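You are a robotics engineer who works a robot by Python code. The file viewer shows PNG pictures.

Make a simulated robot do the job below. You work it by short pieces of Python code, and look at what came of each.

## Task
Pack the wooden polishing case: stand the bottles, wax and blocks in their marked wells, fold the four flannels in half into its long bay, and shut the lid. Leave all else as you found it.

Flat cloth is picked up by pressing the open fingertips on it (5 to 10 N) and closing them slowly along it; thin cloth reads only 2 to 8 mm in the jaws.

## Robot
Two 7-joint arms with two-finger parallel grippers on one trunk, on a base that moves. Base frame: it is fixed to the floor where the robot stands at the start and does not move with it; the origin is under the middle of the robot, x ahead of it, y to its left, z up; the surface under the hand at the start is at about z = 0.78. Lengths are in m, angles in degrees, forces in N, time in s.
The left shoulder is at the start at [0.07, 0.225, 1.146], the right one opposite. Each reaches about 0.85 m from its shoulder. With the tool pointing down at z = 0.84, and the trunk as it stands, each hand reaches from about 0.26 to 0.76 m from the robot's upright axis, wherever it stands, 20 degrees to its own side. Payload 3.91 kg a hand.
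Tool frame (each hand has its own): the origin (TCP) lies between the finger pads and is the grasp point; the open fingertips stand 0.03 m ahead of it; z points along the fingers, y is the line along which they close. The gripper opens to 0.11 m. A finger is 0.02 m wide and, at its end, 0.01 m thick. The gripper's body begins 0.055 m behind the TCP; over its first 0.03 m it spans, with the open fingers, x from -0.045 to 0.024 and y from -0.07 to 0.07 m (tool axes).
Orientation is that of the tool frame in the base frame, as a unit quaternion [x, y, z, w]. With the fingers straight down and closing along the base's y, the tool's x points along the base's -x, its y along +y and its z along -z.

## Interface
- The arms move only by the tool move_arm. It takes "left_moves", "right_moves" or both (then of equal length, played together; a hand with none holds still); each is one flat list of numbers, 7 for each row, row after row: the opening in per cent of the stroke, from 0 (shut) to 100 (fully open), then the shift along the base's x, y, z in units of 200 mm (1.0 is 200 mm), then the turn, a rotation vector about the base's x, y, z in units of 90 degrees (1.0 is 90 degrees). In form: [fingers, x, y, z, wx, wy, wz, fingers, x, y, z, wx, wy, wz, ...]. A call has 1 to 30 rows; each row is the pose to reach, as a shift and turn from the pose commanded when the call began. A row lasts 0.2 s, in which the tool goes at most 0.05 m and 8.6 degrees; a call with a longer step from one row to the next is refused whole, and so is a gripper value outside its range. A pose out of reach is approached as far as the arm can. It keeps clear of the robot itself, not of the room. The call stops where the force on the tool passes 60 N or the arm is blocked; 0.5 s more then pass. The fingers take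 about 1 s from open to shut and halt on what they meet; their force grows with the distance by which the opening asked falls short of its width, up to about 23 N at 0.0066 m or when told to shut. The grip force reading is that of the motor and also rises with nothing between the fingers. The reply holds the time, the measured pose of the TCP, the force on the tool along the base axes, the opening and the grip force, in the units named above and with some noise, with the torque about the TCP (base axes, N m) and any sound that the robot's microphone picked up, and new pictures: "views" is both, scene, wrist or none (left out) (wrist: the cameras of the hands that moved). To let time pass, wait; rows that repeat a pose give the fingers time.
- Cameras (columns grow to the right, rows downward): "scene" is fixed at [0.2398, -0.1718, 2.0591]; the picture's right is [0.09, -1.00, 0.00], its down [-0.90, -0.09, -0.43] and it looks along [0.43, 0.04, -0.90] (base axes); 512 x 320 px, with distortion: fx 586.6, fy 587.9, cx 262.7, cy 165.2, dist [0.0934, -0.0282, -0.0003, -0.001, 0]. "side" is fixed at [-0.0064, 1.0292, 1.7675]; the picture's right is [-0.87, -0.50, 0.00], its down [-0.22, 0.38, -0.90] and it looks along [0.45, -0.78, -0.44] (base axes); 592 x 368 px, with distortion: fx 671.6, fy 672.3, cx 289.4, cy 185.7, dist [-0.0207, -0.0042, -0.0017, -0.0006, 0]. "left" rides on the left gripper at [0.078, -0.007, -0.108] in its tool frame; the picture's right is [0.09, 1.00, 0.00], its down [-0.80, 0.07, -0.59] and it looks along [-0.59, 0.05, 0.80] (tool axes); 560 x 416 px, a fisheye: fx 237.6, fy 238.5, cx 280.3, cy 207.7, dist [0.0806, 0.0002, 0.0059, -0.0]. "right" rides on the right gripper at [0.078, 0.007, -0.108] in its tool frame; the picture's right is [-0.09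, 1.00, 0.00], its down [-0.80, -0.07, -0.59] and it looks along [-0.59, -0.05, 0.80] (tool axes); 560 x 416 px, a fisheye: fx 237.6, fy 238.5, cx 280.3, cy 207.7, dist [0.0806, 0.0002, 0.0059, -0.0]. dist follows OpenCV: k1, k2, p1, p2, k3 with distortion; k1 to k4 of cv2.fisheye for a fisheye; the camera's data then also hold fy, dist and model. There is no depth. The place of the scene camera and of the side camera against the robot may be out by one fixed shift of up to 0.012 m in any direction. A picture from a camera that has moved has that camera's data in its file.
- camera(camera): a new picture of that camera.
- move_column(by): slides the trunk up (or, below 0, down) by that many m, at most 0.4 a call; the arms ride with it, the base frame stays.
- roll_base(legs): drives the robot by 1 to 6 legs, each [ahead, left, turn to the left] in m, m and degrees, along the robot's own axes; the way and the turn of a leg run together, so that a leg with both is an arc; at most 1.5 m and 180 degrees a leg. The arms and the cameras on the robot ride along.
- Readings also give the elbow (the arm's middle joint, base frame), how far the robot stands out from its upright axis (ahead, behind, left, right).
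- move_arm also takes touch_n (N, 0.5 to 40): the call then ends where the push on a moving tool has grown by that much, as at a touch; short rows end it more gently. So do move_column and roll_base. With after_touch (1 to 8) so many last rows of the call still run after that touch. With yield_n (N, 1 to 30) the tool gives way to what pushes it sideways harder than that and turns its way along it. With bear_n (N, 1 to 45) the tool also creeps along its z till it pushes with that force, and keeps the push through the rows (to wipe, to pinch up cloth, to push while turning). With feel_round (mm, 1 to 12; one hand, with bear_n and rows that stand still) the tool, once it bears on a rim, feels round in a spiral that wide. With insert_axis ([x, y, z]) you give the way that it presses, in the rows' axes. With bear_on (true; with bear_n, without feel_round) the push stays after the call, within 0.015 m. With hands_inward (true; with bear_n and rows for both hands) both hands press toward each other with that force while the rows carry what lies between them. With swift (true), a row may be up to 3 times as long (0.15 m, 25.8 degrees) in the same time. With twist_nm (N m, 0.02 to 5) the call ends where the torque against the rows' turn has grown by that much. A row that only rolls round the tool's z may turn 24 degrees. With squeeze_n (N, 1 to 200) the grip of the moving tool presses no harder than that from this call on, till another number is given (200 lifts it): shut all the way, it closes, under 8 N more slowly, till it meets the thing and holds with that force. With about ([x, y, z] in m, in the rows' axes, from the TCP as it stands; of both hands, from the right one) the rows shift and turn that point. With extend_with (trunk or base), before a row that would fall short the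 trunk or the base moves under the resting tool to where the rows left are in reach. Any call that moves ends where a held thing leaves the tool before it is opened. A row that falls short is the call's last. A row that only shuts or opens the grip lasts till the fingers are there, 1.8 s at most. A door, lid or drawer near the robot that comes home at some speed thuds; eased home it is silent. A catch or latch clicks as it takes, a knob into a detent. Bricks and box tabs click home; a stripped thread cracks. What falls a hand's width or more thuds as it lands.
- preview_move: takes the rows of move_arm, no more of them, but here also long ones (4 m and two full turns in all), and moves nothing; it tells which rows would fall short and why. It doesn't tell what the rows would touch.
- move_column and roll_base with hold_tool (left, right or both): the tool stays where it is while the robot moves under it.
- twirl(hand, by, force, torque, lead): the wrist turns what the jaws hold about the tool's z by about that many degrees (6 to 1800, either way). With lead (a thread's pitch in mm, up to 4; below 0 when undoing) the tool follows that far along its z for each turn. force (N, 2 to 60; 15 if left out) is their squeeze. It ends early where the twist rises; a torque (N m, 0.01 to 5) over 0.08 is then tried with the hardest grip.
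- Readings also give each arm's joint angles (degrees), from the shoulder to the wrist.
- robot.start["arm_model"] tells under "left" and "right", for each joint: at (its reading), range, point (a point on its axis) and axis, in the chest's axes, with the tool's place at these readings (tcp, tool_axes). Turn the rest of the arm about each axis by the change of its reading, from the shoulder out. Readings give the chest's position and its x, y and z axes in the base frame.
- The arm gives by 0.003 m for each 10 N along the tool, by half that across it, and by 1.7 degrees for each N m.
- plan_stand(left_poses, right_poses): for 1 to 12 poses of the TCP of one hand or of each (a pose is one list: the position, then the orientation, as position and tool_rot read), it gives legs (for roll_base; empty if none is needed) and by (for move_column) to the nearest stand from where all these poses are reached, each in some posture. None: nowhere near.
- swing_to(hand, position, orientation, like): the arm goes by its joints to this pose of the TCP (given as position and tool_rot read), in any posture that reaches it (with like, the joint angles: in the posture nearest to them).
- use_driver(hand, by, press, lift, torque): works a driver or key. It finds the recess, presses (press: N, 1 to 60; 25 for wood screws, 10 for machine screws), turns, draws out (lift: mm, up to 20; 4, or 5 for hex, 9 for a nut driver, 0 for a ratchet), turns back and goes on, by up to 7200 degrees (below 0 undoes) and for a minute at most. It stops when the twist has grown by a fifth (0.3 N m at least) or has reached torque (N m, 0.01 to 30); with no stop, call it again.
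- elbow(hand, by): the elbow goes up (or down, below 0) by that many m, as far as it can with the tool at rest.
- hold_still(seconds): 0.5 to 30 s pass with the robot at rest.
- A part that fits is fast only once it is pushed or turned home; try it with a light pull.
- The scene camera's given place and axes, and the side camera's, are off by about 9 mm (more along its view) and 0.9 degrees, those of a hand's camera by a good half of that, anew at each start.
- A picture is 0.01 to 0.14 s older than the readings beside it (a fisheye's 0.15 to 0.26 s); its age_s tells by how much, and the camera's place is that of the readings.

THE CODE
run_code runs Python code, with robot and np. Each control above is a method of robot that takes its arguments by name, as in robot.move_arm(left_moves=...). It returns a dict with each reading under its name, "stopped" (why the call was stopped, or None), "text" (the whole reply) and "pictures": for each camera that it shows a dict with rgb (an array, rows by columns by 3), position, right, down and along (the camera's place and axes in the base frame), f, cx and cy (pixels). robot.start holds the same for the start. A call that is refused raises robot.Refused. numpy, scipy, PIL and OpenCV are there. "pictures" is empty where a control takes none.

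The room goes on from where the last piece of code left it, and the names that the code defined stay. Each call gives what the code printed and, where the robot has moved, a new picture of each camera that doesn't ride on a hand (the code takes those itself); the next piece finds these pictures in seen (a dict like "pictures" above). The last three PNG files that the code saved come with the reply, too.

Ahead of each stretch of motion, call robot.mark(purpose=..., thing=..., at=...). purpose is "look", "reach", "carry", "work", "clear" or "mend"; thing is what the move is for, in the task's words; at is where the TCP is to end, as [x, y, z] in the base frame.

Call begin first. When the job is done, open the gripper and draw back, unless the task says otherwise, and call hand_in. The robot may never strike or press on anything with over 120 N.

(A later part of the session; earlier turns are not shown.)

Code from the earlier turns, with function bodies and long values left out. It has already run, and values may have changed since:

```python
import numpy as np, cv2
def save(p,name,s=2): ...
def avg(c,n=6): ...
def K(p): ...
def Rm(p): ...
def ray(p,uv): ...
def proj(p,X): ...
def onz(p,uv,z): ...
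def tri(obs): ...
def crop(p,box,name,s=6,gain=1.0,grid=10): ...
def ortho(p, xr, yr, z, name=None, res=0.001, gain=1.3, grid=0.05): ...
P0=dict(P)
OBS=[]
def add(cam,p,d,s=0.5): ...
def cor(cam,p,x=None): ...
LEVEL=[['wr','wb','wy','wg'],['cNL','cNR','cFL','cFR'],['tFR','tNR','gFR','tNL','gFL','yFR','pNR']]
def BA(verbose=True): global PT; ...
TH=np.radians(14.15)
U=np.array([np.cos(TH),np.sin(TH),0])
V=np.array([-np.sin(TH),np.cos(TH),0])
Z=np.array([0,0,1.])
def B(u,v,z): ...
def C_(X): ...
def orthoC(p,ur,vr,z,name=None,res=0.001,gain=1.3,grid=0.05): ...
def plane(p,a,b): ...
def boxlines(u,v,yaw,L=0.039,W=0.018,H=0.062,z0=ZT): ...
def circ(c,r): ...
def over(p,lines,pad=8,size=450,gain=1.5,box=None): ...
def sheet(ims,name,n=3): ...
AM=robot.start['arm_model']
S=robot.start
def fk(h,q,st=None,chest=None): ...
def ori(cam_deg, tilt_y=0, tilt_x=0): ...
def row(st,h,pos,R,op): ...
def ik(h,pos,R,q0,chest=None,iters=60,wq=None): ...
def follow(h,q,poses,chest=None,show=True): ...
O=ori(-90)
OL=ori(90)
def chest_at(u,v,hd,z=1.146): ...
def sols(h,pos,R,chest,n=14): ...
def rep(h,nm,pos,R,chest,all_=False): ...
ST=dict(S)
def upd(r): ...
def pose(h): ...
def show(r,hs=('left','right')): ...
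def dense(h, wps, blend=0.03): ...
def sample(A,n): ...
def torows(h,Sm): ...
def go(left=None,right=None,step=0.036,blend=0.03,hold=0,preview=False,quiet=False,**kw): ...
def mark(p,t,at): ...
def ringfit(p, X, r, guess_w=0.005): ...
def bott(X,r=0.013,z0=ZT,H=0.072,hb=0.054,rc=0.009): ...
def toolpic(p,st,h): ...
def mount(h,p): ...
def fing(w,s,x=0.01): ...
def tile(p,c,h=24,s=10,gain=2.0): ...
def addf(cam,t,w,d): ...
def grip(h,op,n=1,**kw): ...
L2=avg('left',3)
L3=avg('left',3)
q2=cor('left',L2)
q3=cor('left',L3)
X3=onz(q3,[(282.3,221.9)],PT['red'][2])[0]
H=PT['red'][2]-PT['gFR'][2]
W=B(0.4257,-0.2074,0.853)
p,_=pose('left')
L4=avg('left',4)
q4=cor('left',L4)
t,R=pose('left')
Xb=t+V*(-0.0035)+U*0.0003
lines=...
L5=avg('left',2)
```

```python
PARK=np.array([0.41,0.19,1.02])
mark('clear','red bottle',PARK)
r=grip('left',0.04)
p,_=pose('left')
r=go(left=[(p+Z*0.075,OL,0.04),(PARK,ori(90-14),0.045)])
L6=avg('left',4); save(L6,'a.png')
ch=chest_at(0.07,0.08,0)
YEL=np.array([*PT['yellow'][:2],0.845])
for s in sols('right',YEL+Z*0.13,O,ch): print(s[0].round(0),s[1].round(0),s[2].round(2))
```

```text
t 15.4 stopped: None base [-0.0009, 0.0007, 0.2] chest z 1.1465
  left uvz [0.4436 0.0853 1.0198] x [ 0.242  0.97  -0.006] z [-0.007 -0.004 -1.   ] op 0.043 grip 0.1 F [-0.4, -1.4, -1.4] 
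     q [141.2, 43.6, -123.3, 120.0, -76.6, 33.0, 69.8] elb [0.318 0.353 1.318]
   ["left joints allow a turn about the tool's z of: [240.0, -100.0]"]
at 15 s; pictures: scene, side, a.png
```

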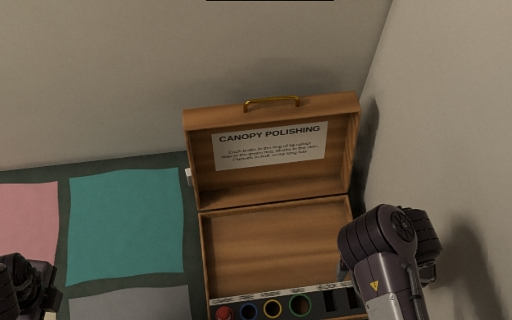

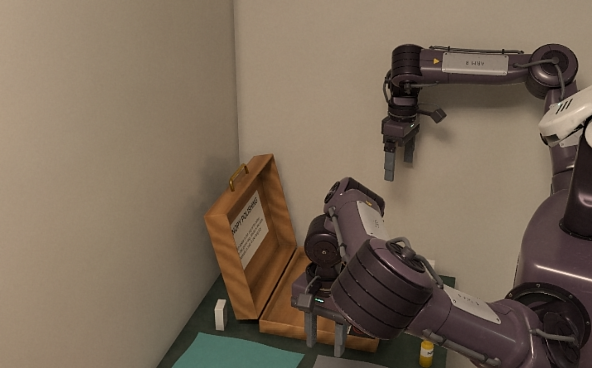

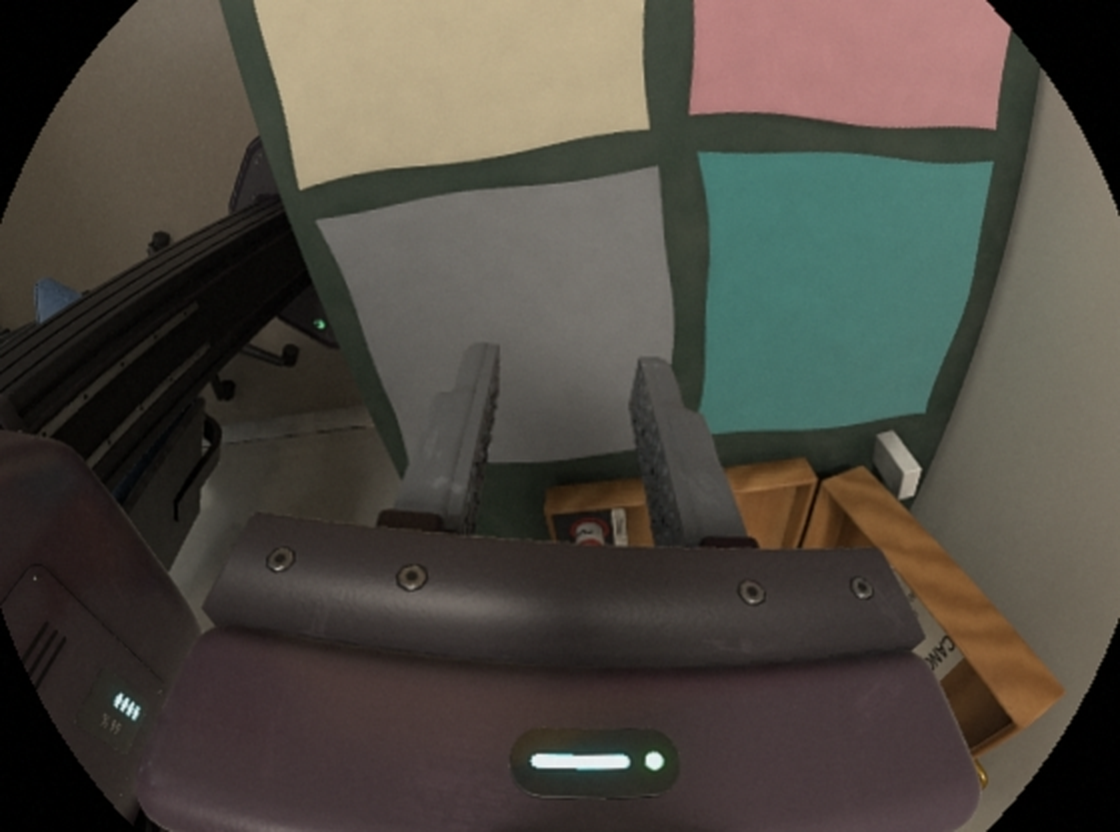

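```python
def best(h,pos,R,ch,n=6):
    lo,hi=np.array(AM[h]['range']).T; b=None
    for k in range(n):
        t=k/(n-1)
        q0=np.array([60+80*t,20+25*np.sin(np.pi*t),-60-80*t,70,-20-50*t,-50+90*t,40])
        q,e=ik(h,pos,R,q0,ch,50)
        if e<1e-3 and q[1]<90:
            m=min((q-lo).min(),(hi-q).min())
            if b is None or m>b[0]: b=(m,q,C_(fk(h,q,chest=ch)[2][3]))
    return b
keys=[('yel',B(0.277,-0.172,0.847),O),('yel^',B(0.277,-0.172,0.93),O),('wax',B(0.297,-0.359,0.845),O),('A',B(0.31,-0.492,0.835),ori(-86,25)),('s2',B(0.426,-0.482,0.84),ori(-90,25)),('s1',B(0.42,-0.432,0.84),ori(180,-48)),('B',B(0.75,-0.17,0.83),ori(99.5,-48))]
for st in [(0,0.1,-14),(0,0.1,0),(0.03,0.1,0),(0.05,0.12,-7),(0.07,0.15,0),(0.05,0.18,0),(0.09,0.2,0),(0.1,0.15,-14),(0.08,0.2,-14),(0.1,0.24,-7)]:
    ch=chest_at(*st); o=[]
    for nm,p,R in keys:
        b=best('right',p,R,ch); o.append('%s %s'%(nm,'--' if b is None else '%.0f(j2 %.0f)'%(b[0],b[1][1])))
    print(st,' | '.join(o))
```

```text
(0, 0.1, -14) yel 11(j2 50) | yel^ 8(j2 53) | wax 7(j2 75) | A 11(j2 72) | s2 14(j2 46) | s1 41(j2 85) | B --
(0, 0.1, 0) yel 2(j2 80) | yel^ -- | wax -- | A -- | s2 8(j2 74) | s1 -- | B --
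(0.03, 0.1, 0) yel -- | yel^ -- | wax -- | A -- | s2 5(j2 81) | s1 -- | B --
(0.05, 0.12, -7) yel -- | yel^ -- | wax -- | A -- | s2 10(j2 71) | s1 -- | B --
(0.07, 0.15, 0) yel -- | yel^ -- | wax -- | A -- | s2 -- | s1 -- | B 20(j2 13)
(0.05, 0.18, 0) yel -- | yel^ -- | wax -- | A -- | s2 10(j2 87) | s1 -- | B 28(j2 14)
(0.09, 0.2, 0) yel -- | yel^ -- | wax -- | A -- | s2 -- | s1 -- | B 20(j2 23)
(0.1, 0.15, -14) yel -- | yel^ -- | wax -- | A -- | s2 13(j2 68) | s1 -- | B 18(j2 -5)
(0.08, 0.2, -14) yel 1(j2 88) | yel^ -- | wax -- | A -- | s2 12(j2 67) | s1 -- | B --
(0.1, 0.24, -7) yel -- | yel^ -- | wax -- | A -- | s2 14(j2 83) | s1 -- | B 27(j2 17)
at 15 s; pictures: none, as the robot has not moved
```

```python
def best(h,pos,R,ch,n=10):
    s=sols(h,pos,R,ch,n)
    return max(s,key=lambda x:x[0]) if s else None
def tab(sts,keys,z=1.146):
    for st in sts:
        ch=chest_at(*st,z); o=[]
        for h,nm,p,R in keys:
            b=best(h,p,R,ch); o.append('%s%s %s'%(h[0].upper(),nm,'--' if b is None else '%.0f[%.2f,%.2f]'%(b[0],b[2][1],b[2][2])))
        print(st,' | '.join(o))
BP=(B(0.75,-0.17,0.83),ori(99.5,-48)); S1P=(B(0.42,-0.432,0.84),ori(180,-48))
keys=[('right','B',*BP),('right','s1',*S1P),('left','B',*BP),('left','s1',*S1P),
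('left','hi',B(0.62,-0.24,0.95),OL),('right','hi',B(0.62,-0.415,0.95),O),('left','lo',B(0.5,-0.24,0.82),OL),('right','lo',B(0.5,-0.415,0.82),O),
('left','gr',B(0.385,0.08,0.81),OL),('right','gr',B(0.385,-0.095,0.81),O),('left','te',B(0.665,0.08,0.81),OL),('right','te',B(0.665,-0.095,0.81),O)]
tab([(0.09,0.0,-14),(0.09,0.04,-14),(0.11,0.08,-14),(0.1,0.03,-22),(0.1,0.03,-30),(0.07,0,-20)],keys)
```

```text
(0.09, 0.0, -14) RB -- | Rs1 2[-0.27,0.85] | LB 41[0.21,1.09] | Ls1 -- | Lhi -- | Rhi 2[-0.41,1.23] | Llo 7[0.04,1.15] | Rlo 17[-0.49,1.20] | Lgr 5[0.34,1.13] | Rgr 23[-0.34,1.22] | Lte 18[0.29,1.18] | Rte 6[-0.20,1.14]
(0.09, 0.04, -14) RB -- | Rs1 23[-0.35,0.93] | LB 33[0.21,1.09] | Ls1 -- | Lhi -- | Rhi 5[-0.36,1.26] | Llo -- | Rlo 18[-0.46,1.19] | Lgr 10[0.33,1.15] | Rgr 19[-0.35,1.20] | Lte 18[0.28,1.20] | Rte 12[-0.19,1.17]
(0.11, 0.08, -14) RB 12[-0.15,1.03] | Rs1 5[-0.16,1.06] | LB 28[0.22,1.10] | Ls1 -- | Lhi -- | Rhi 4[-0.34,1.23] | Llo -- | Rlo 17[-0.43,1.19] | Lgr 12[0.29,1.20] | Rgr 15[-0.35,1.19] | Lte 21[0.30,1.19] | Rte 14[-0.21,1.16]
(0.1, 0.03, -22) RB -- | Rs1 12[-0.31,0.88] | LB 48[0.24,1.07] | Ls1 -- | Lhi 4[0.01,1.24] | Rhi 7[-0.34,1.24] | Llo 12[0.04,1.16] | Rlo 20[-0.45,1.20] | Lgr 2[0.32,1.12] | Rgr 21[-0.34,1.20] | Lte 20[0.30,1.19] | Rte 0[-0.18,1.01]
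(0.1, 0.03, -30) RB -- | Rs1 28[-0.44,1.02] | LB 42[0.25,1.04] | Ls1 -- | Lhi 8[0.03,1.25] | Rhi 3[-0.29,1.02] | Llo 21[0.03,1.20] | Rlo 11[-0.44,1.16] | Lgr -- | Rgr 24[-0.33,1.21] | Lte 19[0.31,1.19] | Rte --
(0.07, 0, -20) RB -- | Rs1 20[-0.52,1.13] | LB 36[0.20,1.05] | Ls1 -- | Lhi 5[0.00,1.25] | Rhi 3[-0.33,1.21] | Llo 7[0.04,1.14] | Rlo 18[-0.46,1.20] | Lgr 4[0.34,1.14] | Rgr 26[-0.33,1.23] | Lte 20[0.28,1.19] | Rte --
at 15 s; pictures: none, as the robot has not moved
```

```python
q=follow('left',S['left_joint angles'],[('red^',B(0.337,-0.2355,0.95),OL),('red',B(0.3395,-0.24,0.847),OL),('w',B(0.426,-0.2075,0.889),OL),('park',PARK,ori(76))])
BP=(B(0.75,-0.165,0.838),ori(99.5,-45)); S1P=(B(0.41,-0.432,0.846),ori(180,-45))
for st in[(0.0,0.1,-14),(0.08,0.08,-6),(0.1,0.08,-12)]:
    print(st); ch=chest_at(*st)
    rep('right','s1',*S1P,ch,True); rep('right','B',*BP,ch,True)
```

```text
red^ err 0.000 [ 132.  -17. -118.   89.  -48.   41.  125.] elb [0.31 0.05 1.33] vmin 0.05 j5 [ 0.3  -0.21  1.2 ]
red err 0.000 [ 119.  -23. -126.   85.  -44.   31.  126.] elb [0.32 0.01 1.27] vmin 0.01 j5 [ 0.31 -0.22  1.1 ]
w err 0.000 [ 123.  -16. -131.   82.  -42.   38.  116.] elb [0.34 0.05 1.29] vmin 0.03 j5 [ 0.38 -0.19  1.14]
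park err 0.000 [ 159.   30. -147.  122.  -51.   41.   77.] elb [0.27 0.31 1.39] vmin 0.08 j5 [0.39 0.08 1.27]
(0.0, 0.1, -14)
    r s1 m1 [ 10.  21.  37.  96. -83. -46.  41.] [ 0.04 -0.26  0.88]
    r s1 m5 [  7.  25.  34.  97. -79. -42.  44.] [ 0.03 -0.28  0.88]
    r s1 m0 [ 38. -23.  66. 106.  -5. -92. -73.] [ 0.21 -0.08  0.93]
    r s1 m0 [ 38. -23.  67. 106.  -5. -92. -73.] [ 0.21 -0.08  0.93]
    r s1 m0 [ 41. -23.  72. 105. -24. -92. -59.] [ 0.22 -0.08  0.94]
    r s1 m31 [ -9.  58.  13. 102. -53. -17.  64.] [-0.06 -0.38  0.99]
    r s1 m39 [ 37.  89. -59. 105. -24.  -4.  86.] [-0.04 -0.43  1.14]
    r s1 m39 [ 58.  89. -81. 105. -24.  -4.  86.] [-0.04 -0.43  1.14]
    r s1 m39 [ 67.  90. -89. 105. -23.  -4.  86.] [-0.04 -0.43  1.14]
    r s1 m39 [  82.   89. -104.  105.  -23.   -4.   86.] [-0.04 -0.43  1.14]
    r s1 m4 [ 120.   89. -143.  105.  -23.   -4.   87.] [-0.04 -0.43  1.14]
  r B NONE
(0.08, 0.08, -6)
    r s1 m3 [-21.  24.  56. 115. -81. -27.  50.] [ 0.02 -0.28  0.89]
    r s1 m2 [  38.  -21.   79.  121.   16. -104. -100.] [ 0.31 -0.08  0.92]
    r s1 m2 [  38.  -21.   80.  121.   14. -104.  -99.] [ 0.31 -0.08  0.92]
    r s1 m1 [  42.  -22.   85.  121.    5. -104.  -94.] [ 0.32 -0.08  0.94]
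    r s1 m20 [-46.  41.  51. 118. -56. -13.  60.] [-0.05 -0.34  0.99]
    r B m19 [ 61.  -2. -54.  35.   9. -96.  95.] [ 0.39 -0.15  1.01]
    r B m19 [ 61.  -1. -52.  35.  -1. -96. 103.] [ 0.39 -0.16  1.01]
    r B m19 [ 61.  -1. -52.  35.  -4. -96. 106.] [ 0.39 -0.16  1.02]
    r B m19 [ 62.  -1. -52.  35.  -5. -96. 106.] [ 0.39 -0.16  1.02]
    r B m17 [ 62.  -6. -55.  28.  30. -93.  76.] [ 0.39 -0.13  1.02]
    r B m19 [ 62.  -1. -51.  35.  -7. -96. 108.] [ 0.39 -0.16  1.02]
    r B m16 [ 62.  -7. -55.  26.  34. -92.  72.] [ 0.39 -0.12  1.02]
    r B m5 [ 75. -11. -56.   7. -45. -81. 143.] [ 0.41 -0.11  1.08]
    r B m4 [ 76. -11. -56.   6. -45. -80. 143.] [ 0.41 -0.11  1.09]
    r B m3 [ 76. -11. -56.   5. -45. -80. 143.] [ 0.41 -0.1   1.09]
(0.1, 0.08, -12)
    r s1 m0 [-15.  24.  50. 115. -84. -29.  50.] [ 0.03 -0.27  0.88]
    r s1 m2 [  28.  -21.   63.  120.   37. -105. -110.] [ 0.28 -0.09  0.9 ]
    r s1 m1 [  28.  -22.   64.  120.   35. -105. -109.] [ 0.28 -0.09  0.9 ]
    r s1 m8 [-22.  30.  47. 116. -76. -24.  52.] [ 0.   -0.29  0.91]
    r s1 m0 [  31.  -23.   67.  121.   29. -104. -106.] [ 0.29 -0.09  0.91]
    r B m15 [ 62.  -8. -55.  32.   0. -95. 102.] [ 0.39 -0.15  1.02]
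    r B m15 [ 63.  -8. -55.  32.  -5. -95. 106.] [ 0.39 -0.15  1.02]
    r B m10 [ 62. -13. -57.  24.  29. -91.  77.] [ 0.39 -0.12  1.02]
    r B m5 [ 64. -18. -55.  16.  37. -87.  69.] [ 0.39 -0.1   1.03]
    r B m5 [ 64. -18. -54.  15.  37. -87.  69.] [ 0.39 -0.1   1.04]
    r B m13 [ 67. -10. -52.  24. -28. -92. 127.] [ 0.4  -0.14  1.04]
    r B m4 [ 75. -17. -57.   6. -39. -81. 138.] [ 0.41 -0.11  1.08]
    r B m3 [ 75. -18. -57.   5. -39. -81. 138.] [ 0.41 -0.1   1.09]
    r B m2 [ 75. -18. -57.   4. -39. -80. 138.] [ 0.41 -0.1   1.09]
at 15 s; pictures: none, as the robot has not moved
```

```python
BP=(B(0.75,-0.165,0.838),ori(-80.5,45)); S1P=(B(0.41,-0.432,0.846),ori(0,45))
keys=[('right','yel',B(0.277,-0.172,0.847),O),('right','yel^',B(0.277,-0.172,0.91),O),('right','wax',B(0.297,-0.359,0.845),O),('right','A',B(0.31,-0.492,0.835),ori(-86,25)),('right','s1',*S1P),('right','B',*BP),('right','gr',B(0.385,-0.095,0.81),O),('left','gr',B(0.385,0.08,0.81),OL)]
for z in(1.146,1.25,1.35):
    print(z); tab([(0,0.08,-14),(0.07,0.08,-5),(0.1,0.08,-8)],keys,z)
```

```text
1.146
(0, 0.08, -14) Ryel 11[-0.41,1.20] | Ryel^ 7[-0.40,1.28] | Rwax 10[-0.45,1.19] | RA 12[-0.25,0.86] | Rs1 36[-0.45,1.11] | RB -- | Rgr 19[-0.32,1.19] | Lgr 17[0.34,1.19]
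(0.07, 0.08, -5) Ryel -- | Ryel^ -- | Rwax -- | RA 15[-0.18,0.85] | Rs1 13[-0.31,0.92] | RB 19[-0.14,1.05] | Rgr 15[-0.34,1.20] | Lgr 15[0.34,1.18]
(0.1, 0.08, -8) Ryel -- | Ryel^ -- | Rwax -- | RA 16[-0.19,0.86] | Rs1 12[-0.30,0.92] | RB 17[-0.17,1.01] | Rgr 12[-0.36,1.17] | Lgr 16[0.32,1.18]
1.25
(0, 0.08, -14) Ryel 21[-0.41,1.24] | Ryel^ 15[-0.41,1.28] | Rwax 20[-0.45,1.25] | RA 26[-0.29,0.98] | Rs1 48[-0.42,1.13] | RB -- | Rgr 24[-0.30,1.23] | Lgr 22[0.31,1.23]
(0.07, 0.08, -5) Ryel 7[-0.43,1.17] | Ryel^ -- | Rwax 4[-0.07,0.96] | RA 33[-0.22,0.97] | Rs1 5[-0.09,1.04] | RB -- | Rgr 22[-0.34,1.23] | Lgr 21[0.31,1.23]
(0.1, 0.08, -8) Ryel 5[-0.44,1.17] | Ryel^ -- | Rwax 1[-0.41,1.14] | RA 32[-0.22,0.98] | Rs1 5[-0.39,1.16] | RB -- | Rgr 20[-0.34,1.23] | Lgr 23[0.31,1.21]
1.35
(0, 0.08, -14) Ryel 26[-0.14,1.06] | Ryel^ 21[-0.41,1.30] | Rwax 30[-0.44,1.28] | RA 46[-0.32,1.10] | Rs1 60[-0.42,1.22] | RB -- | Rgr 26[-0.29,1.22] | Lgr 30[0.32,1.24]
(0.07, 0.08, -5) Ryel 24[-0.42,1.23] | Ryel^ 13[-0.43,1.27] | Rwax 38[-0.45,1.30] | RA 46[-0.44,1.30] | Rs1 54[-0.44,1.29] | RB -- | Rgr 30[-0.34,1.22] | Lgr 31[0.33,1.05]
(0.1, 0.08, -8) Ryel 23[-0.40,1.19] | Ryel^ 10[-0.43,1.30] | Rwax 36[-0.45,1.31] | RA 48[-0.45,1.31] | Rs1 52[-0.45,1.30] | RB -- | Rgr 33[-0.19,1.06] | Lgr 32[0.35,1.05]
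at 15 s; pictures: none, as the robot has not moved
```

```python
ch=chest_at(0,0.09,-14)
tgt=B(0.277,-0.1727,0.94)
ss=sols('right',tgt,O,ch)
for s in ss: print(s[0].round(0),s[1].round(0),s[2].round(2))
qb=max(ss,key=lambda x:x[0])[1]; qa=np.array(ST['right_joint angles'])
for t in np.linspace(0,1,11):
    tc,R,pts,_=fk('right',qa+(qb-qa)*t,chest=ch); print(round(t,1),'tcp',C_(tc).round(3),'z',C_(R[:,2]).round(2),'cam',C_(tc+R@[0.09,0,-0.12]).round(2),'elb',C_(pts[3]).round(2),'j5',C_(pts[4]).round(2),'j6',C_(pts[5]).round(2))
```

```text
1.0 [ 118.   55. -107.  136.  -83.   16.   66.] [ 0.12 -0.41  1.23]
7.0 [ 129.   52. -120.  137.  -75.   18.   67.] [ 0.11 -0.4   1.27]
6.0 [ 125.   53. -114.  136.  -78.   17.   66.] [ 0.11 -0.41  1.25]
5.0 [ 123.   54. -113.  136.  -79.   17.   66.] [ 0.11 -0.41  1.25]
3.0 [ 120.   54. -109.  136.  -81.   16.   66.] [ 0.12 -0.41  1.24]
7.0 [ 127.   53. -117.  137.  -77.   18.   67.] [ 0.11 -0.4   1.26]
7.0 [ 134.   50. -125.  137.  -71.   19.   68.] [ 0.11 -0.39  1.28]
7.0 [ 132.   51. -123.  137.  -73.   19.   67.] [ 0.11 -0.4   1.27]
6.0 [ 145.   44. -138.  138.  -60.   22.   70.] [ 0.1  -0.37  1.33]
0.0 tcp [ 0.391 -0.374  1.124] z [ 0.01 -0.   -1.  ] cam [ 0.3  -0.35  1.24] elb [ 0.09 -0.33  1.37] j5 [ 0.38 -0.32  1.36] j6 [ 0.39 -0.37  1.31]
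0.1 tcp [ 0.32  -0.448  1.131] z [ 0.08  0.   -1.  ] cam [ 0.23 -0.42  1.24] elb [ 0.02 -0.35  1.36] j5 [ 0.3  -0.39  1.37] j6 [ 0.3  -0.45  1.32]
0.2 tcp [ 0.261 -0.482  1.101] z [ 0.15  0.08 -0.99] cam [ 0.16 -0.46  1.21] elb [-0.05 -0.38  1.33] j5 [ 0.23 -0.45  1.35] j6 [ 0.23 -0.5   1.29]
0.3 tcp [ 0.233 -0.477  1.05 ] z [ 0.2   0.19 -0.96] cam [ 0.12 -0.47  1.15] elb [-0.08 -0.4   1.28] j5 [ 0.19 -0.48  1.3 ] j6 [ 0.19 -0.51  1.23]
0.4 tcp [ 0.238 -0.438  0.998] z [ 0.23  0.33 -0.92] cam [ 0.12 -0.46  1.09] elb [-0.1  -0.41  1.23] j5 [ 0.18 -0.48  1.24] j6 [ 0.19 -0.5   1.17]
0.5 tcp [ 0.265 -0.376  0.963] z [ 0.22  0.44 -0.87] cam [ 0.15 -0.43  1.04] elb [-0.08 -0.43  1.18] j5 [ 0.2  -0.45  1.2 ] j6 [ 0.22 -0.46  1.13]
0.6 tcp [ 0.293 -0.302  0.948] z [ 0.16  0.51 -0.84] cam [ 0.19 -0.39  1.02] elb [-0.04 -0.44  1.15] j5 [ 0.24 -0.4   1.18] j6 [ 0.26 -0.4   1.11]
0.7 tcp [ 0.309 -0.23   0.946] z [ 0.08  0.51 -0.86] cam [ 0.23 -0.34  1.01] elb [ 0.01 -0.44  1.14] j5 [ 0.27 -0.34  1.18] j6 [ 0.29 -0.33  1.11]
0.8 tcp [ 0.307 -0.178  0.946] z [ 0.01  0.42 -0.91] cam [ 0.26 -0.3   1.02] elb [ 0.06 -0.44  1.16] j5 [ 0.28 -0.27  1.19] j6 [ 0.3  -0.26  1.12]
0.9 tcp [ 0.293 -0.157  0.943] z [-0.02  0.24 -0.97] cam [ 0.27 -0.27  1.04] elb [ 0.09 -0.43  1.21] j5 [ 0.27 -0.21  1.2 ] j6 [ 0.3  -0.2   1.13]
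1.0 tcp [ 0.277 -0.173  0.94 ] z [-0. -0. -1.] cam [ 0.28 -0.26  1.06] elb [ 0.11 -0.4   1.27] j5 [ 0.26 -0.16  1.2 ] j6 [ 0.28 -0.17  1.13]
at 15 s; pictures: none, as the robot has not moved
```

```python
def drive(u,v,hd,**kw):
    x,y,h=ST['robot x, y, heading']; T=B(u,v,0); d=np.array([T[0]-x,T[1]-y]); a=np.radians(h); turn=hd+np.degrees(TH)-h
    loc=np.array([[np.cos(a),np.sin(a)],[-np.sin(a),np.cos(a)]])@d
    t=np.radians(turn)
    if abs(t)>1e-3:
        M=np.array([[np.sin(t),-(1-np.cos(t))],[1-np.cos(t),np.sin(t)]])/t; loc=np.linalg.solve(M,loc)
    print('leg',loc.round(3),round(turn,1))
    r=upd(robot.roll_base(legs=[[float(loc[0]),float(loc[1]),float(turn)]],**kw)); show(r); print('base uv',C_([*r['robot x, y, heading'][:2],0]).round(3)); return r
YEL=B(0.2771,-0.1727,0.845)
mark('reach','yellow bottle',YEL)
r=drive(0,0.09,-14)
R1=avg('right',4); L7=avg('left',3); save(R1,'a.png')
print({k:np.round(v,4) for k,v in r['pictures']['scene'].items() if k in('position','along')})
```

```text
leg [-0.021  0.087] -0.0
t 17.1 stopped: None base [-0.0192, 0.0868, 0.2] chest z 1.1465
  left uvz [0.4451 0.1756 1.0201] x [ 0.242  0.97  -0.001] z [-0.007  0.    -1.   ] op 0.043 grip 0.1 F [0.9, 1.0, -2.5] 
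     q [141.1, 43.3, -123.3, 119.8, -76.7, 33.0, 69.8] elb [0.319 0.442 1.319]
  right uvz [ 0.3989 -0.3778  1.1208] x [-0.97   0.244  0.   ] z [ 0.     0.002 -1.   ] op 0.11 grip 0.0 F [-0.9, 0.1, -0.5] 
     q [-26.1, 146.2, 27.5, 83.5, -83.2, 49.5, 113.8] elb [ 0.099 -0.33   1.367]
base uv [0.003 0.089 0.   ]
{'position': array([ 0.2398, -0.1718,  2.0591]), 'along': array([ 0.4292,  0.0408, -0.9023])}
at 17 s; pictures: scene, side, a.png
```

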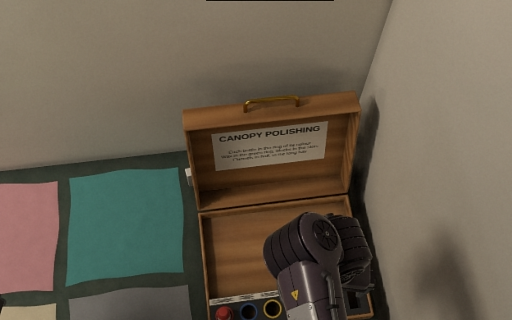

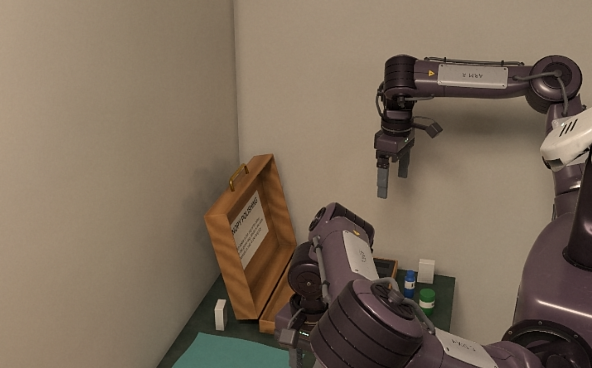

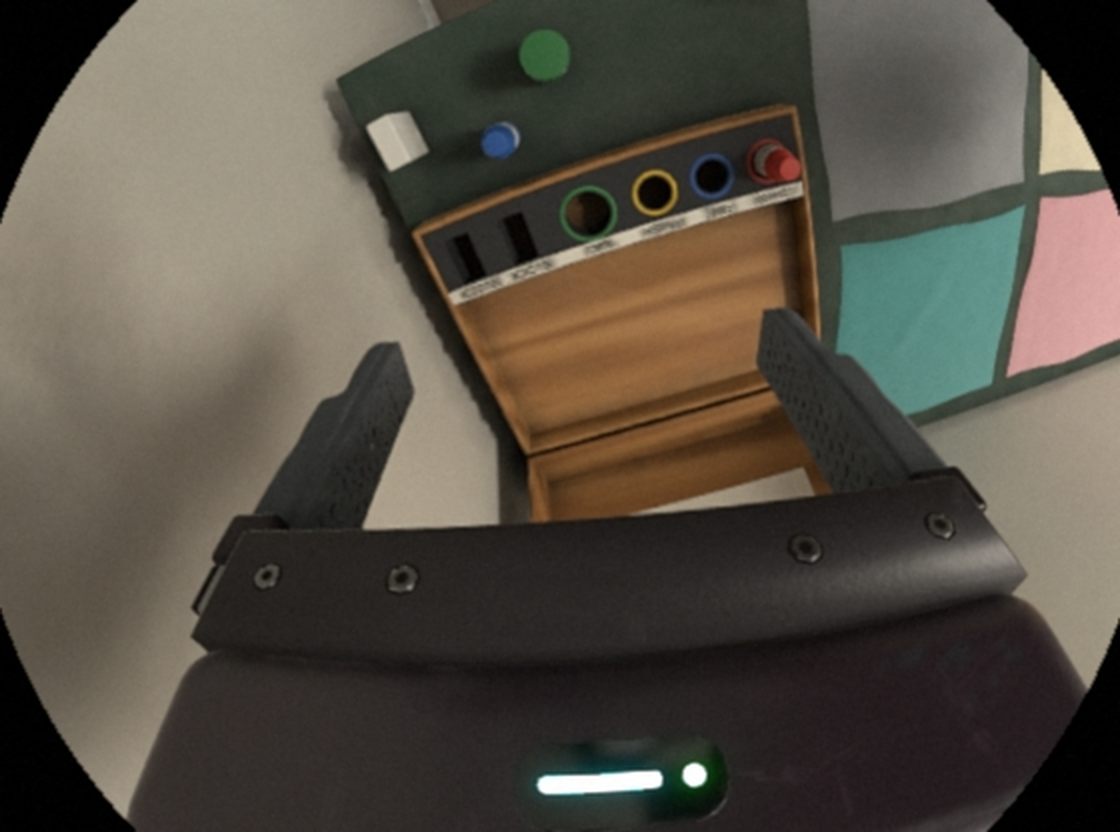

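```python
qr=cor('right',R1)
for n,rr in(('wb',0.0167),('wy',0.0167),('wg',0.0222)):
    X,r_,k=ringfit(qr,PT[n],rr); X0,r0,k0=ringfit(cor('right',P0['right']),PT[n],rr); print(n,C_(X).round(4),round(r_,4),k,'| start',C_(X0).round(4),round(r0,4),'| BA',C_(PT[n]).round(4))
rows=[]
for p,R in[(YEL+Z*0.09,O),(YEL,O),(B(0.426,-0.311,0.9),O),(B(0.426,-0.311,0.85),O),(B(0.3436,-0.413,0.93),O),(B(0.3436,-0.413,0.845),O),(B(0.426,-0.261,0.9),O),(B(0.426,-0.261,0.85),O),(B(0.297,-0.359,0.84),O),(B(0.31,-0.492,0.835),ori(-86,25)),(B(0.426,-0.482,0.84),ori(-90,25))]: rows+=row(ST,'right',p,R,0.045)
print(robot.preview_move(right_moves=rows)['text'])
```

```text
wb [ 0.4268 -0.2616  0.8123] 0.017 48 | start [ 0.4263 -0.2604  0.8123] 0.017 | BA [ 0.4258 -0.2611  0.8123]
wy [ 0.4267 -0.3116  0.8124] 0.017 48 | start [ 0.4263 -0.3106  0.8124] 0.017 | BA [ 0.4258 -0.311   0.8124]
wg [ 0.4267 -0.3696  0.8124] 0.0221 37 | start [ 0.4263 -0.3686  0.8124] 0.0221 | BA [ 0.4254 -0.3691  0.8124]
every row is in reach
at 17 s; pictures: scene, side
```

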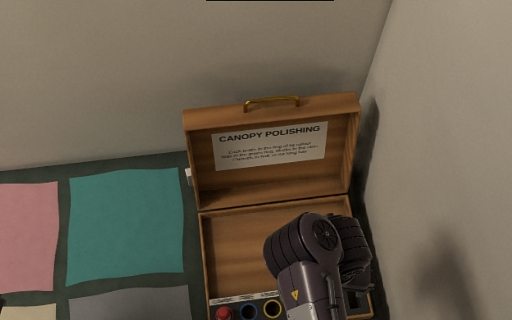

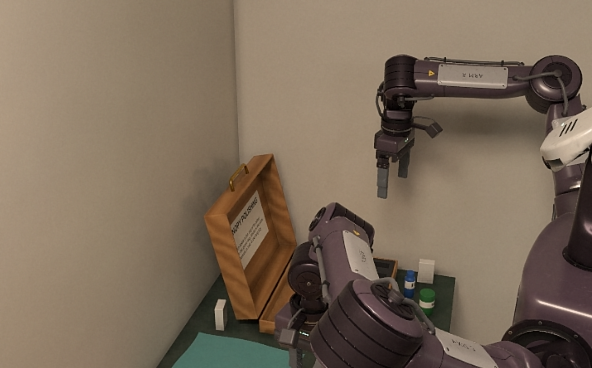

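```python
mark('reach','yellow bottle',YEL)
r=go(right=[(B(0.285,-0.18,0.96),O,0.046),(YEL+Z*0.06,O,0.046)])
R2=avg('right',4); ST_R2=dict(ST); save(R2,'a.png')
qr=cor('right',R2)
sheet([over(qr,bott(PT['yellow'],0.013,PT['gFR'][2],H,0.049),size=600),tile(R2,(284,160),60,5,1.6)],'b.png',2)
```

```text
t 21.8 stopped: None base [-0.0192, 0.0866, 0.2] chest z 1.1465
  right uvz [ 0.2761 -0.173   0.9053] x [ 0.004 -1.     0.   ] z [ 0.003 -0.    -1.   ] op 0.0454 grip 0.1 F [0.5, -0.6, 0.8] 
     q [-40.9, 136.1, 41.8, 139.1, -58.7, 14.3, 70.2] elb [ 0.12  -0.377  1.307]
   ["right joints allow a turn about the tool's z of: [100.0, -240.0]"]
at 22 s; pictures: scene, side, a.png, _t.png, b.png
```

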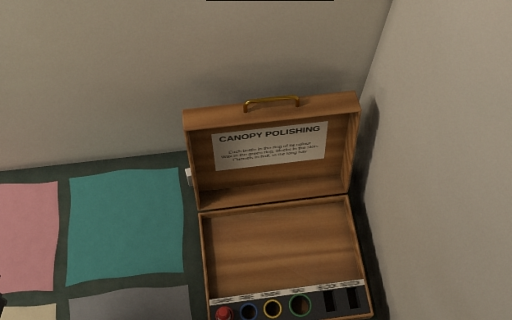

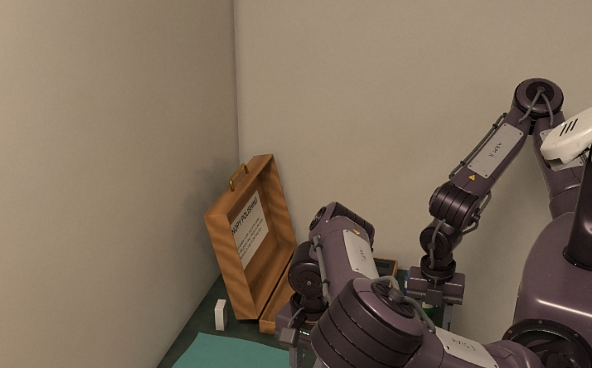

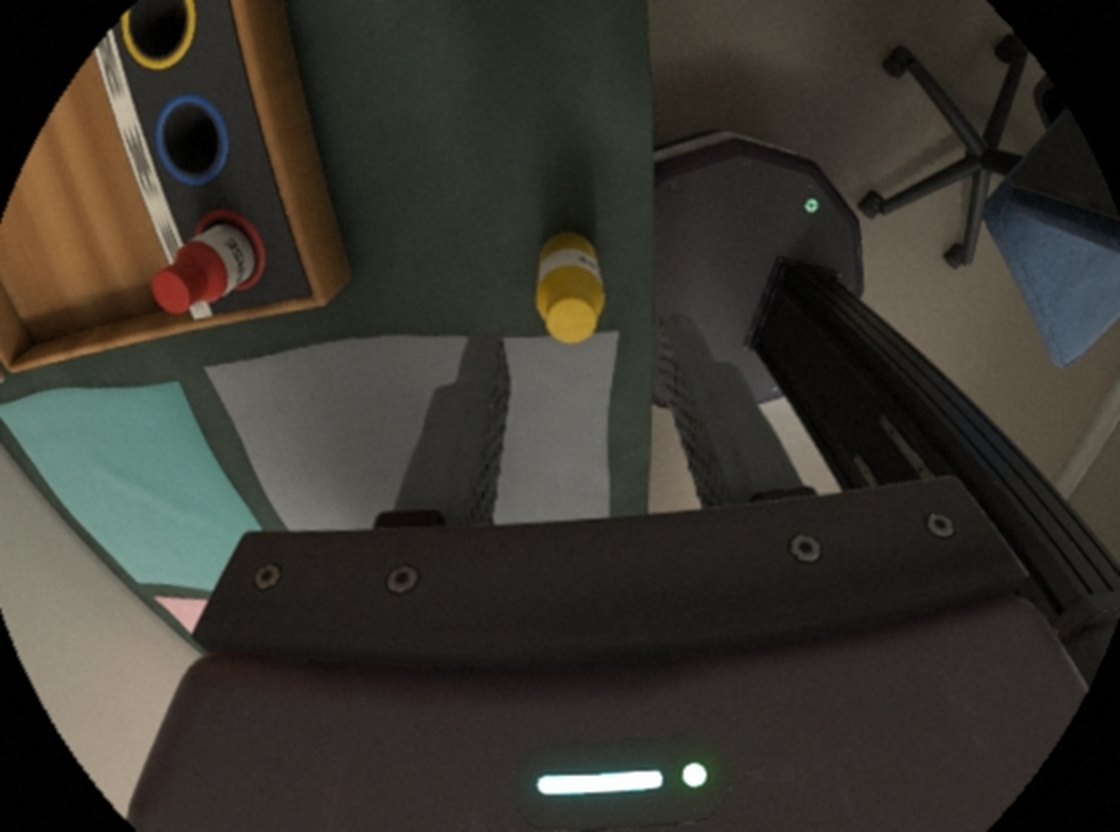

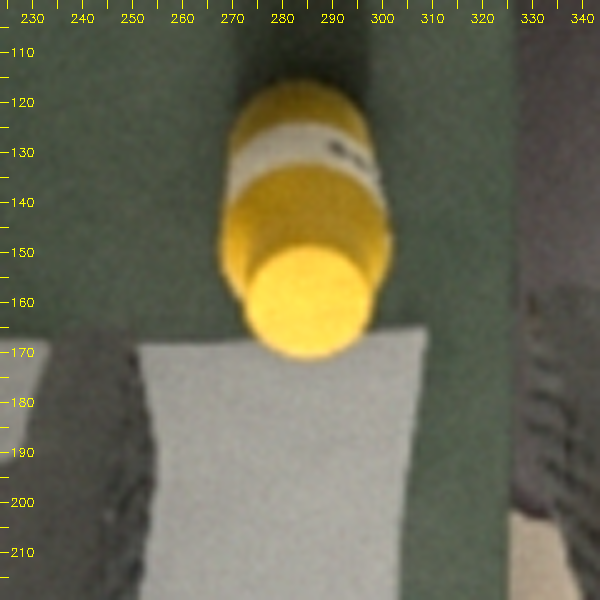

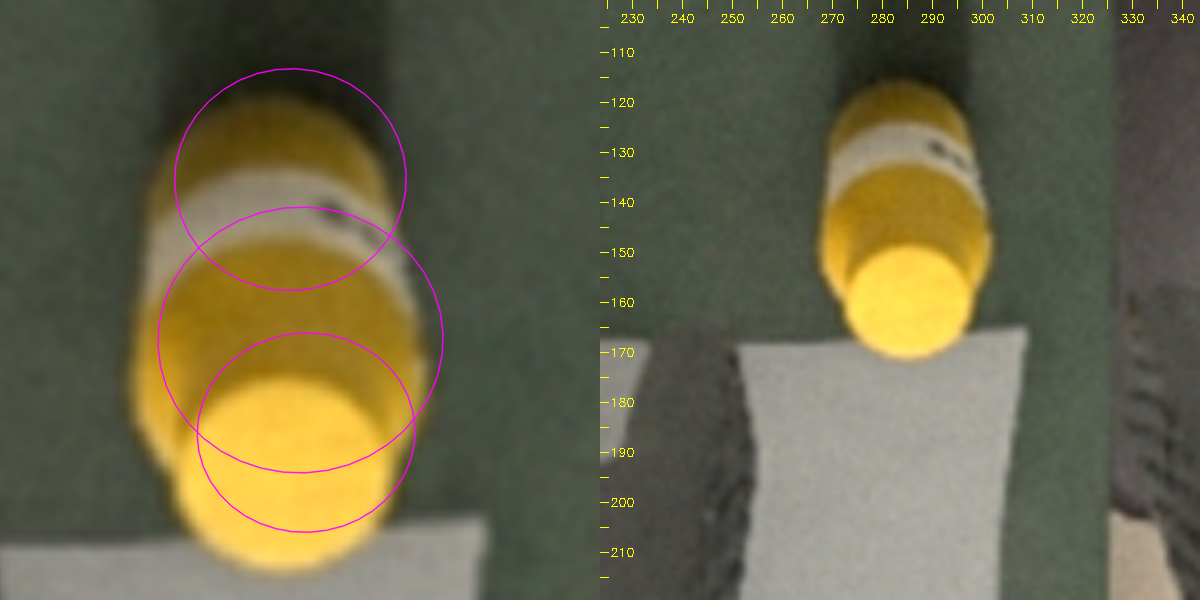

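```python
def addrings(cam,p,names,s=0.4):
    q=cor(cam,p)
    for n in names:
        X,r_,k=ringfit(q,PT[n],0.0221 if n=='wg' else 0.0169); print(n,C_(X).round(4),round(r_,4),k)
        if k>=35: add(cam,p,{n:proj(q,X)[0]},s)
OBS[:]=[o for o in OBS if not(o[1] is P0['right'] and o[2] in('wb','wy','wg'))]
addrings('right',P0['right'],['wb','wy','wg']); addrings('right',R1,['wb','wy','wg']); addrings('right',R2,['wb'])
add('right',R2,dict(yellow=(285.1,159.9)),0.4); add('right',R2,dict(gFR=(102,183.3),tNR=(89,190.3)),0.7)
add('right',R1,dict(green=(272,27.3),blue=(248,70.3)),0.6)
LEVEL.append(['red','yellow','blue'])
BA()
for n in('red','yellow','blue','green','wr','wb','wy','wg','cNL','gFR'): print(n,C_(PT[n]).round(4))
```

```text
wb [ 0.4263 -0.2604  0.8123] 0.017 48
wy [ 0.4263 -0.3106  0.8124] 0.017 48
wg [ 0.4263 -0.3686  0.8124] 0.0221 39
wb [ 0.4268 -0.2616  0.8123] 0.017 48
wy [ 0.4267 -0.3116  0.8124] 0.017 48
wg [ 0.4267 -0.3696  0.8124] 0.0221 36
wb [ 0.4302 -0.2586  0.8123] 0.0175 48
scene [ 6.3  5.8 11.6] [-0.69  0.75 -1.14]
side [-1.4  9.1 12.7] [0.18 0.   0.21]
left [-1.  -6.9  4. ] [-0.29  0.04 -0.23]
right [-5.4  0.3 14. ] [-0.26 -0.12  0.64]
bFL [ 0.6778 -0.012   0.7803] []
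bNL [ 0.4184 -0.0754  0.7829] []
blue [ 0.4334 -0.315   0.8505] []
cFL [ 0.6778 -0.0107  0.8151] []
cFR [ 0.7599 -0.3395  0.8145] [('si', [0.8, -0.3])]
cNL [ 0.4182 -0.0763  0.8152] []
cNR [ 0.4989 -0.4043  0.8146] []
f-1-1_110 [-0.0097 -0.0548  0.0293] []
f-11_110 [-0.0091  0.0552  0.0277] []
f1-1_110 [ 0.0091 -0.0549  0.0302] []
f1-1_50 [ 0.0097 -0.0251  0.0301] []
f11_110 [0.0099 0.0553 0.0289] []
f11_50 [0.0097 0.0255 0.0291] [('le', [-1.0, 0.1])]
gFL [0.4694 0.2336 0.7808] []
gFR [ 0.5261 -0.0091  0.7808] []
green [ 0.3755 -0.2741  0.8354] []
lBL [0.793  0.0172 1.0652] []
lBR [ 0.8746 -0.3104  1.0648] []
lRL [0.7433 0.0045 1.0769] []
lRR [ 0.8255 -0.3229  1.0775] []
pNR [0.4835 0.2696 0.7808] []
red [ 0.3882 -0.1484  0.8497] [('le', [0.9, -0.8])]
tFR [0.7982 0.0586 0.7808] []
tNL [0.4941 0.2469 0.7808] []
tNR [0.5507 0.0042 0.7809] [('le', [-1.0, 0.1])]
wb [ 0.4763 -0.1474  0.8149] []
wg [ 0.5023 -0.252   0.8148] []
wr [ 0.4641 -0.0992  0.8145] []
wy [ 0.4885 -0.1959  0.8148] []
yFR [0.4592 0.257  0.7808] []
yellow [ 0.3119 -0.0983  0.8506] []
red [ 0.3401 -0.2388  0.8497]
yellow [ 0.2784 -0.1715  0.8506]
blue [ 0.3433 -0.4114  0.8505]
green [ 0.2971 -0.3576  0.8354]
wr [ 0.4258 -0.2096  0.8145]
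wb [ 0.4258 -0.2594  0.8149]
wy [ 0.4257 -0.3094  0.8148]
wg [ 0.4254 -0.3672  0.8148]
cNL [ 0.3868 -0.1762  0.8152]
gFR [ 0.5079 -0.1375  0.7808]
at 22 s; pictures: none, as the robot has not moved
```

```python
ZT=0.7805; H=0.0695; ZR=0.8148
YEL=B(0.2784,-0.1715,0.846)
r=go(right=[(YEL,O,0.046)],step=0.025,quiet=True)
r=grip('right',0,squeeze_n=12); show(r,['right'])
R3=avg('right',4); qr=cor('right',R3); t,_=pose('right')
sheet([over(qr,bott(t,0.013,ZT,H,0.049),size=600),tile(R3,(290,185),60,5,1.6)],'b.png',2)
```

```text
t 24.4 stopped: None base [-0.0192, 0.0867, 0.2] chest z 1.1465
  right uvz [ 0.2773 -0.1713  0.8466] x [-0.003 -1.    -0.001] z [-0.006  0.001 -1.   ] op 0.0251 grip 10.8 F [-0.3, 0.2, -0.1] 
     q [-51.4, 140.3, 37.9, 135.4, -52.8, 4.3, 69.5] elb [ 0.16  -0.369  1.283]
   ["right joints allow a turn about the tool's z of: [100.0, -240.0]"]
at 24 s; pictures: scene, side, _t.png, b.png
```

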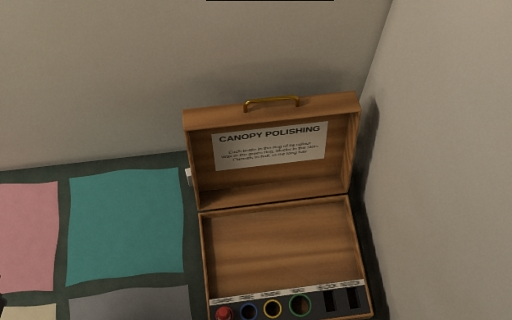

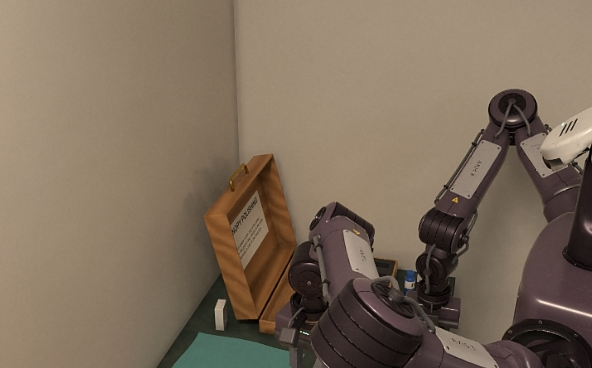

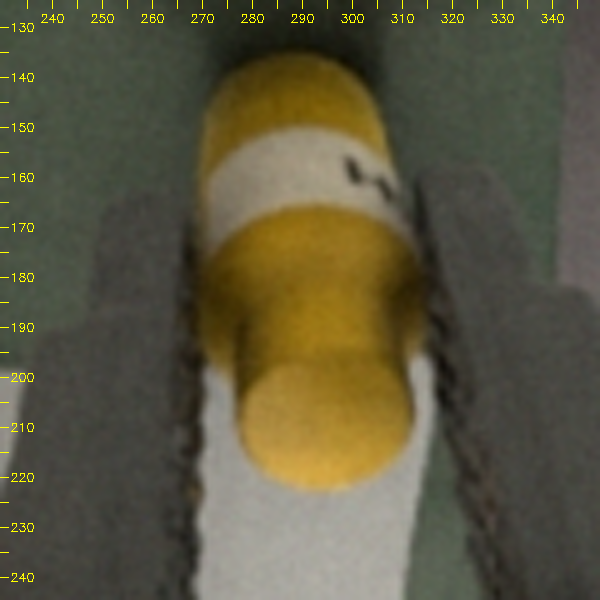

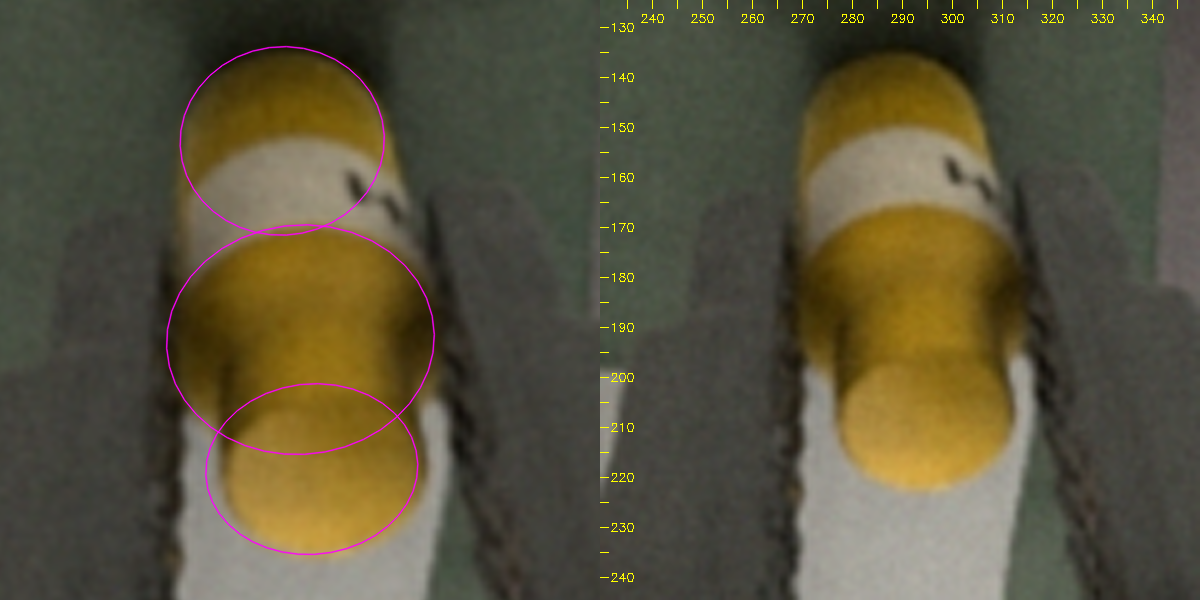

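```python
W=B(0.426,-0.3101,0.853)
mark('carry','yellow bottle',W)
p,_=pose('right')
r=go(right=[(p+Z*0.058,O,0),(W+Z*0.052,O,0),(W+Z*0.035,O,0)],step=0.03,blend=0.016)
def check(h,n,off,zb,r=0.013,rw=(0.0142,0.0187),Hh=H,hb=0.049,rc=0.009):
    pic=avg(h,4); q=cor(h,pic); t,R=pose(h); Xb=t+off
    c=proj(q,[PT[n]])[0]
    sheet([over(q,bott(Xb,r,t[2]-zb,Hh,hb,rc)+[circ(PT[n],x) for x in rw],size=700,pad=10,gain=1.8),tile(pic,(c[0],c[1]+12),50,7,1.8)],'a.png',2); return pic
R4=check('right','wy',V*0.0007-U*0.0005,0.8466-ZT)
```

```text
t 27.0 stopped: None base [-0.0192, 0.0866, 0.2] chest z 1.1471
  right uvz [ 0.4268 -0.31    0.8875] x [-0. -1.  0.] z [ 0.003 -0.    -1.   ] op 0.0251 grip 10.9 F [-0.3, 0.9, -0.4] 
     q [-50.9, 142.6, 32.0, 98.6, -54.3, 24.9, 39.5] elb [ 0.165 -0.362  1.288]
   ["right joints allow a turn about the tool's z of: [140.0, -210.0]"]
at 27 s; pictures: scene, side, _t.png, a.png
```

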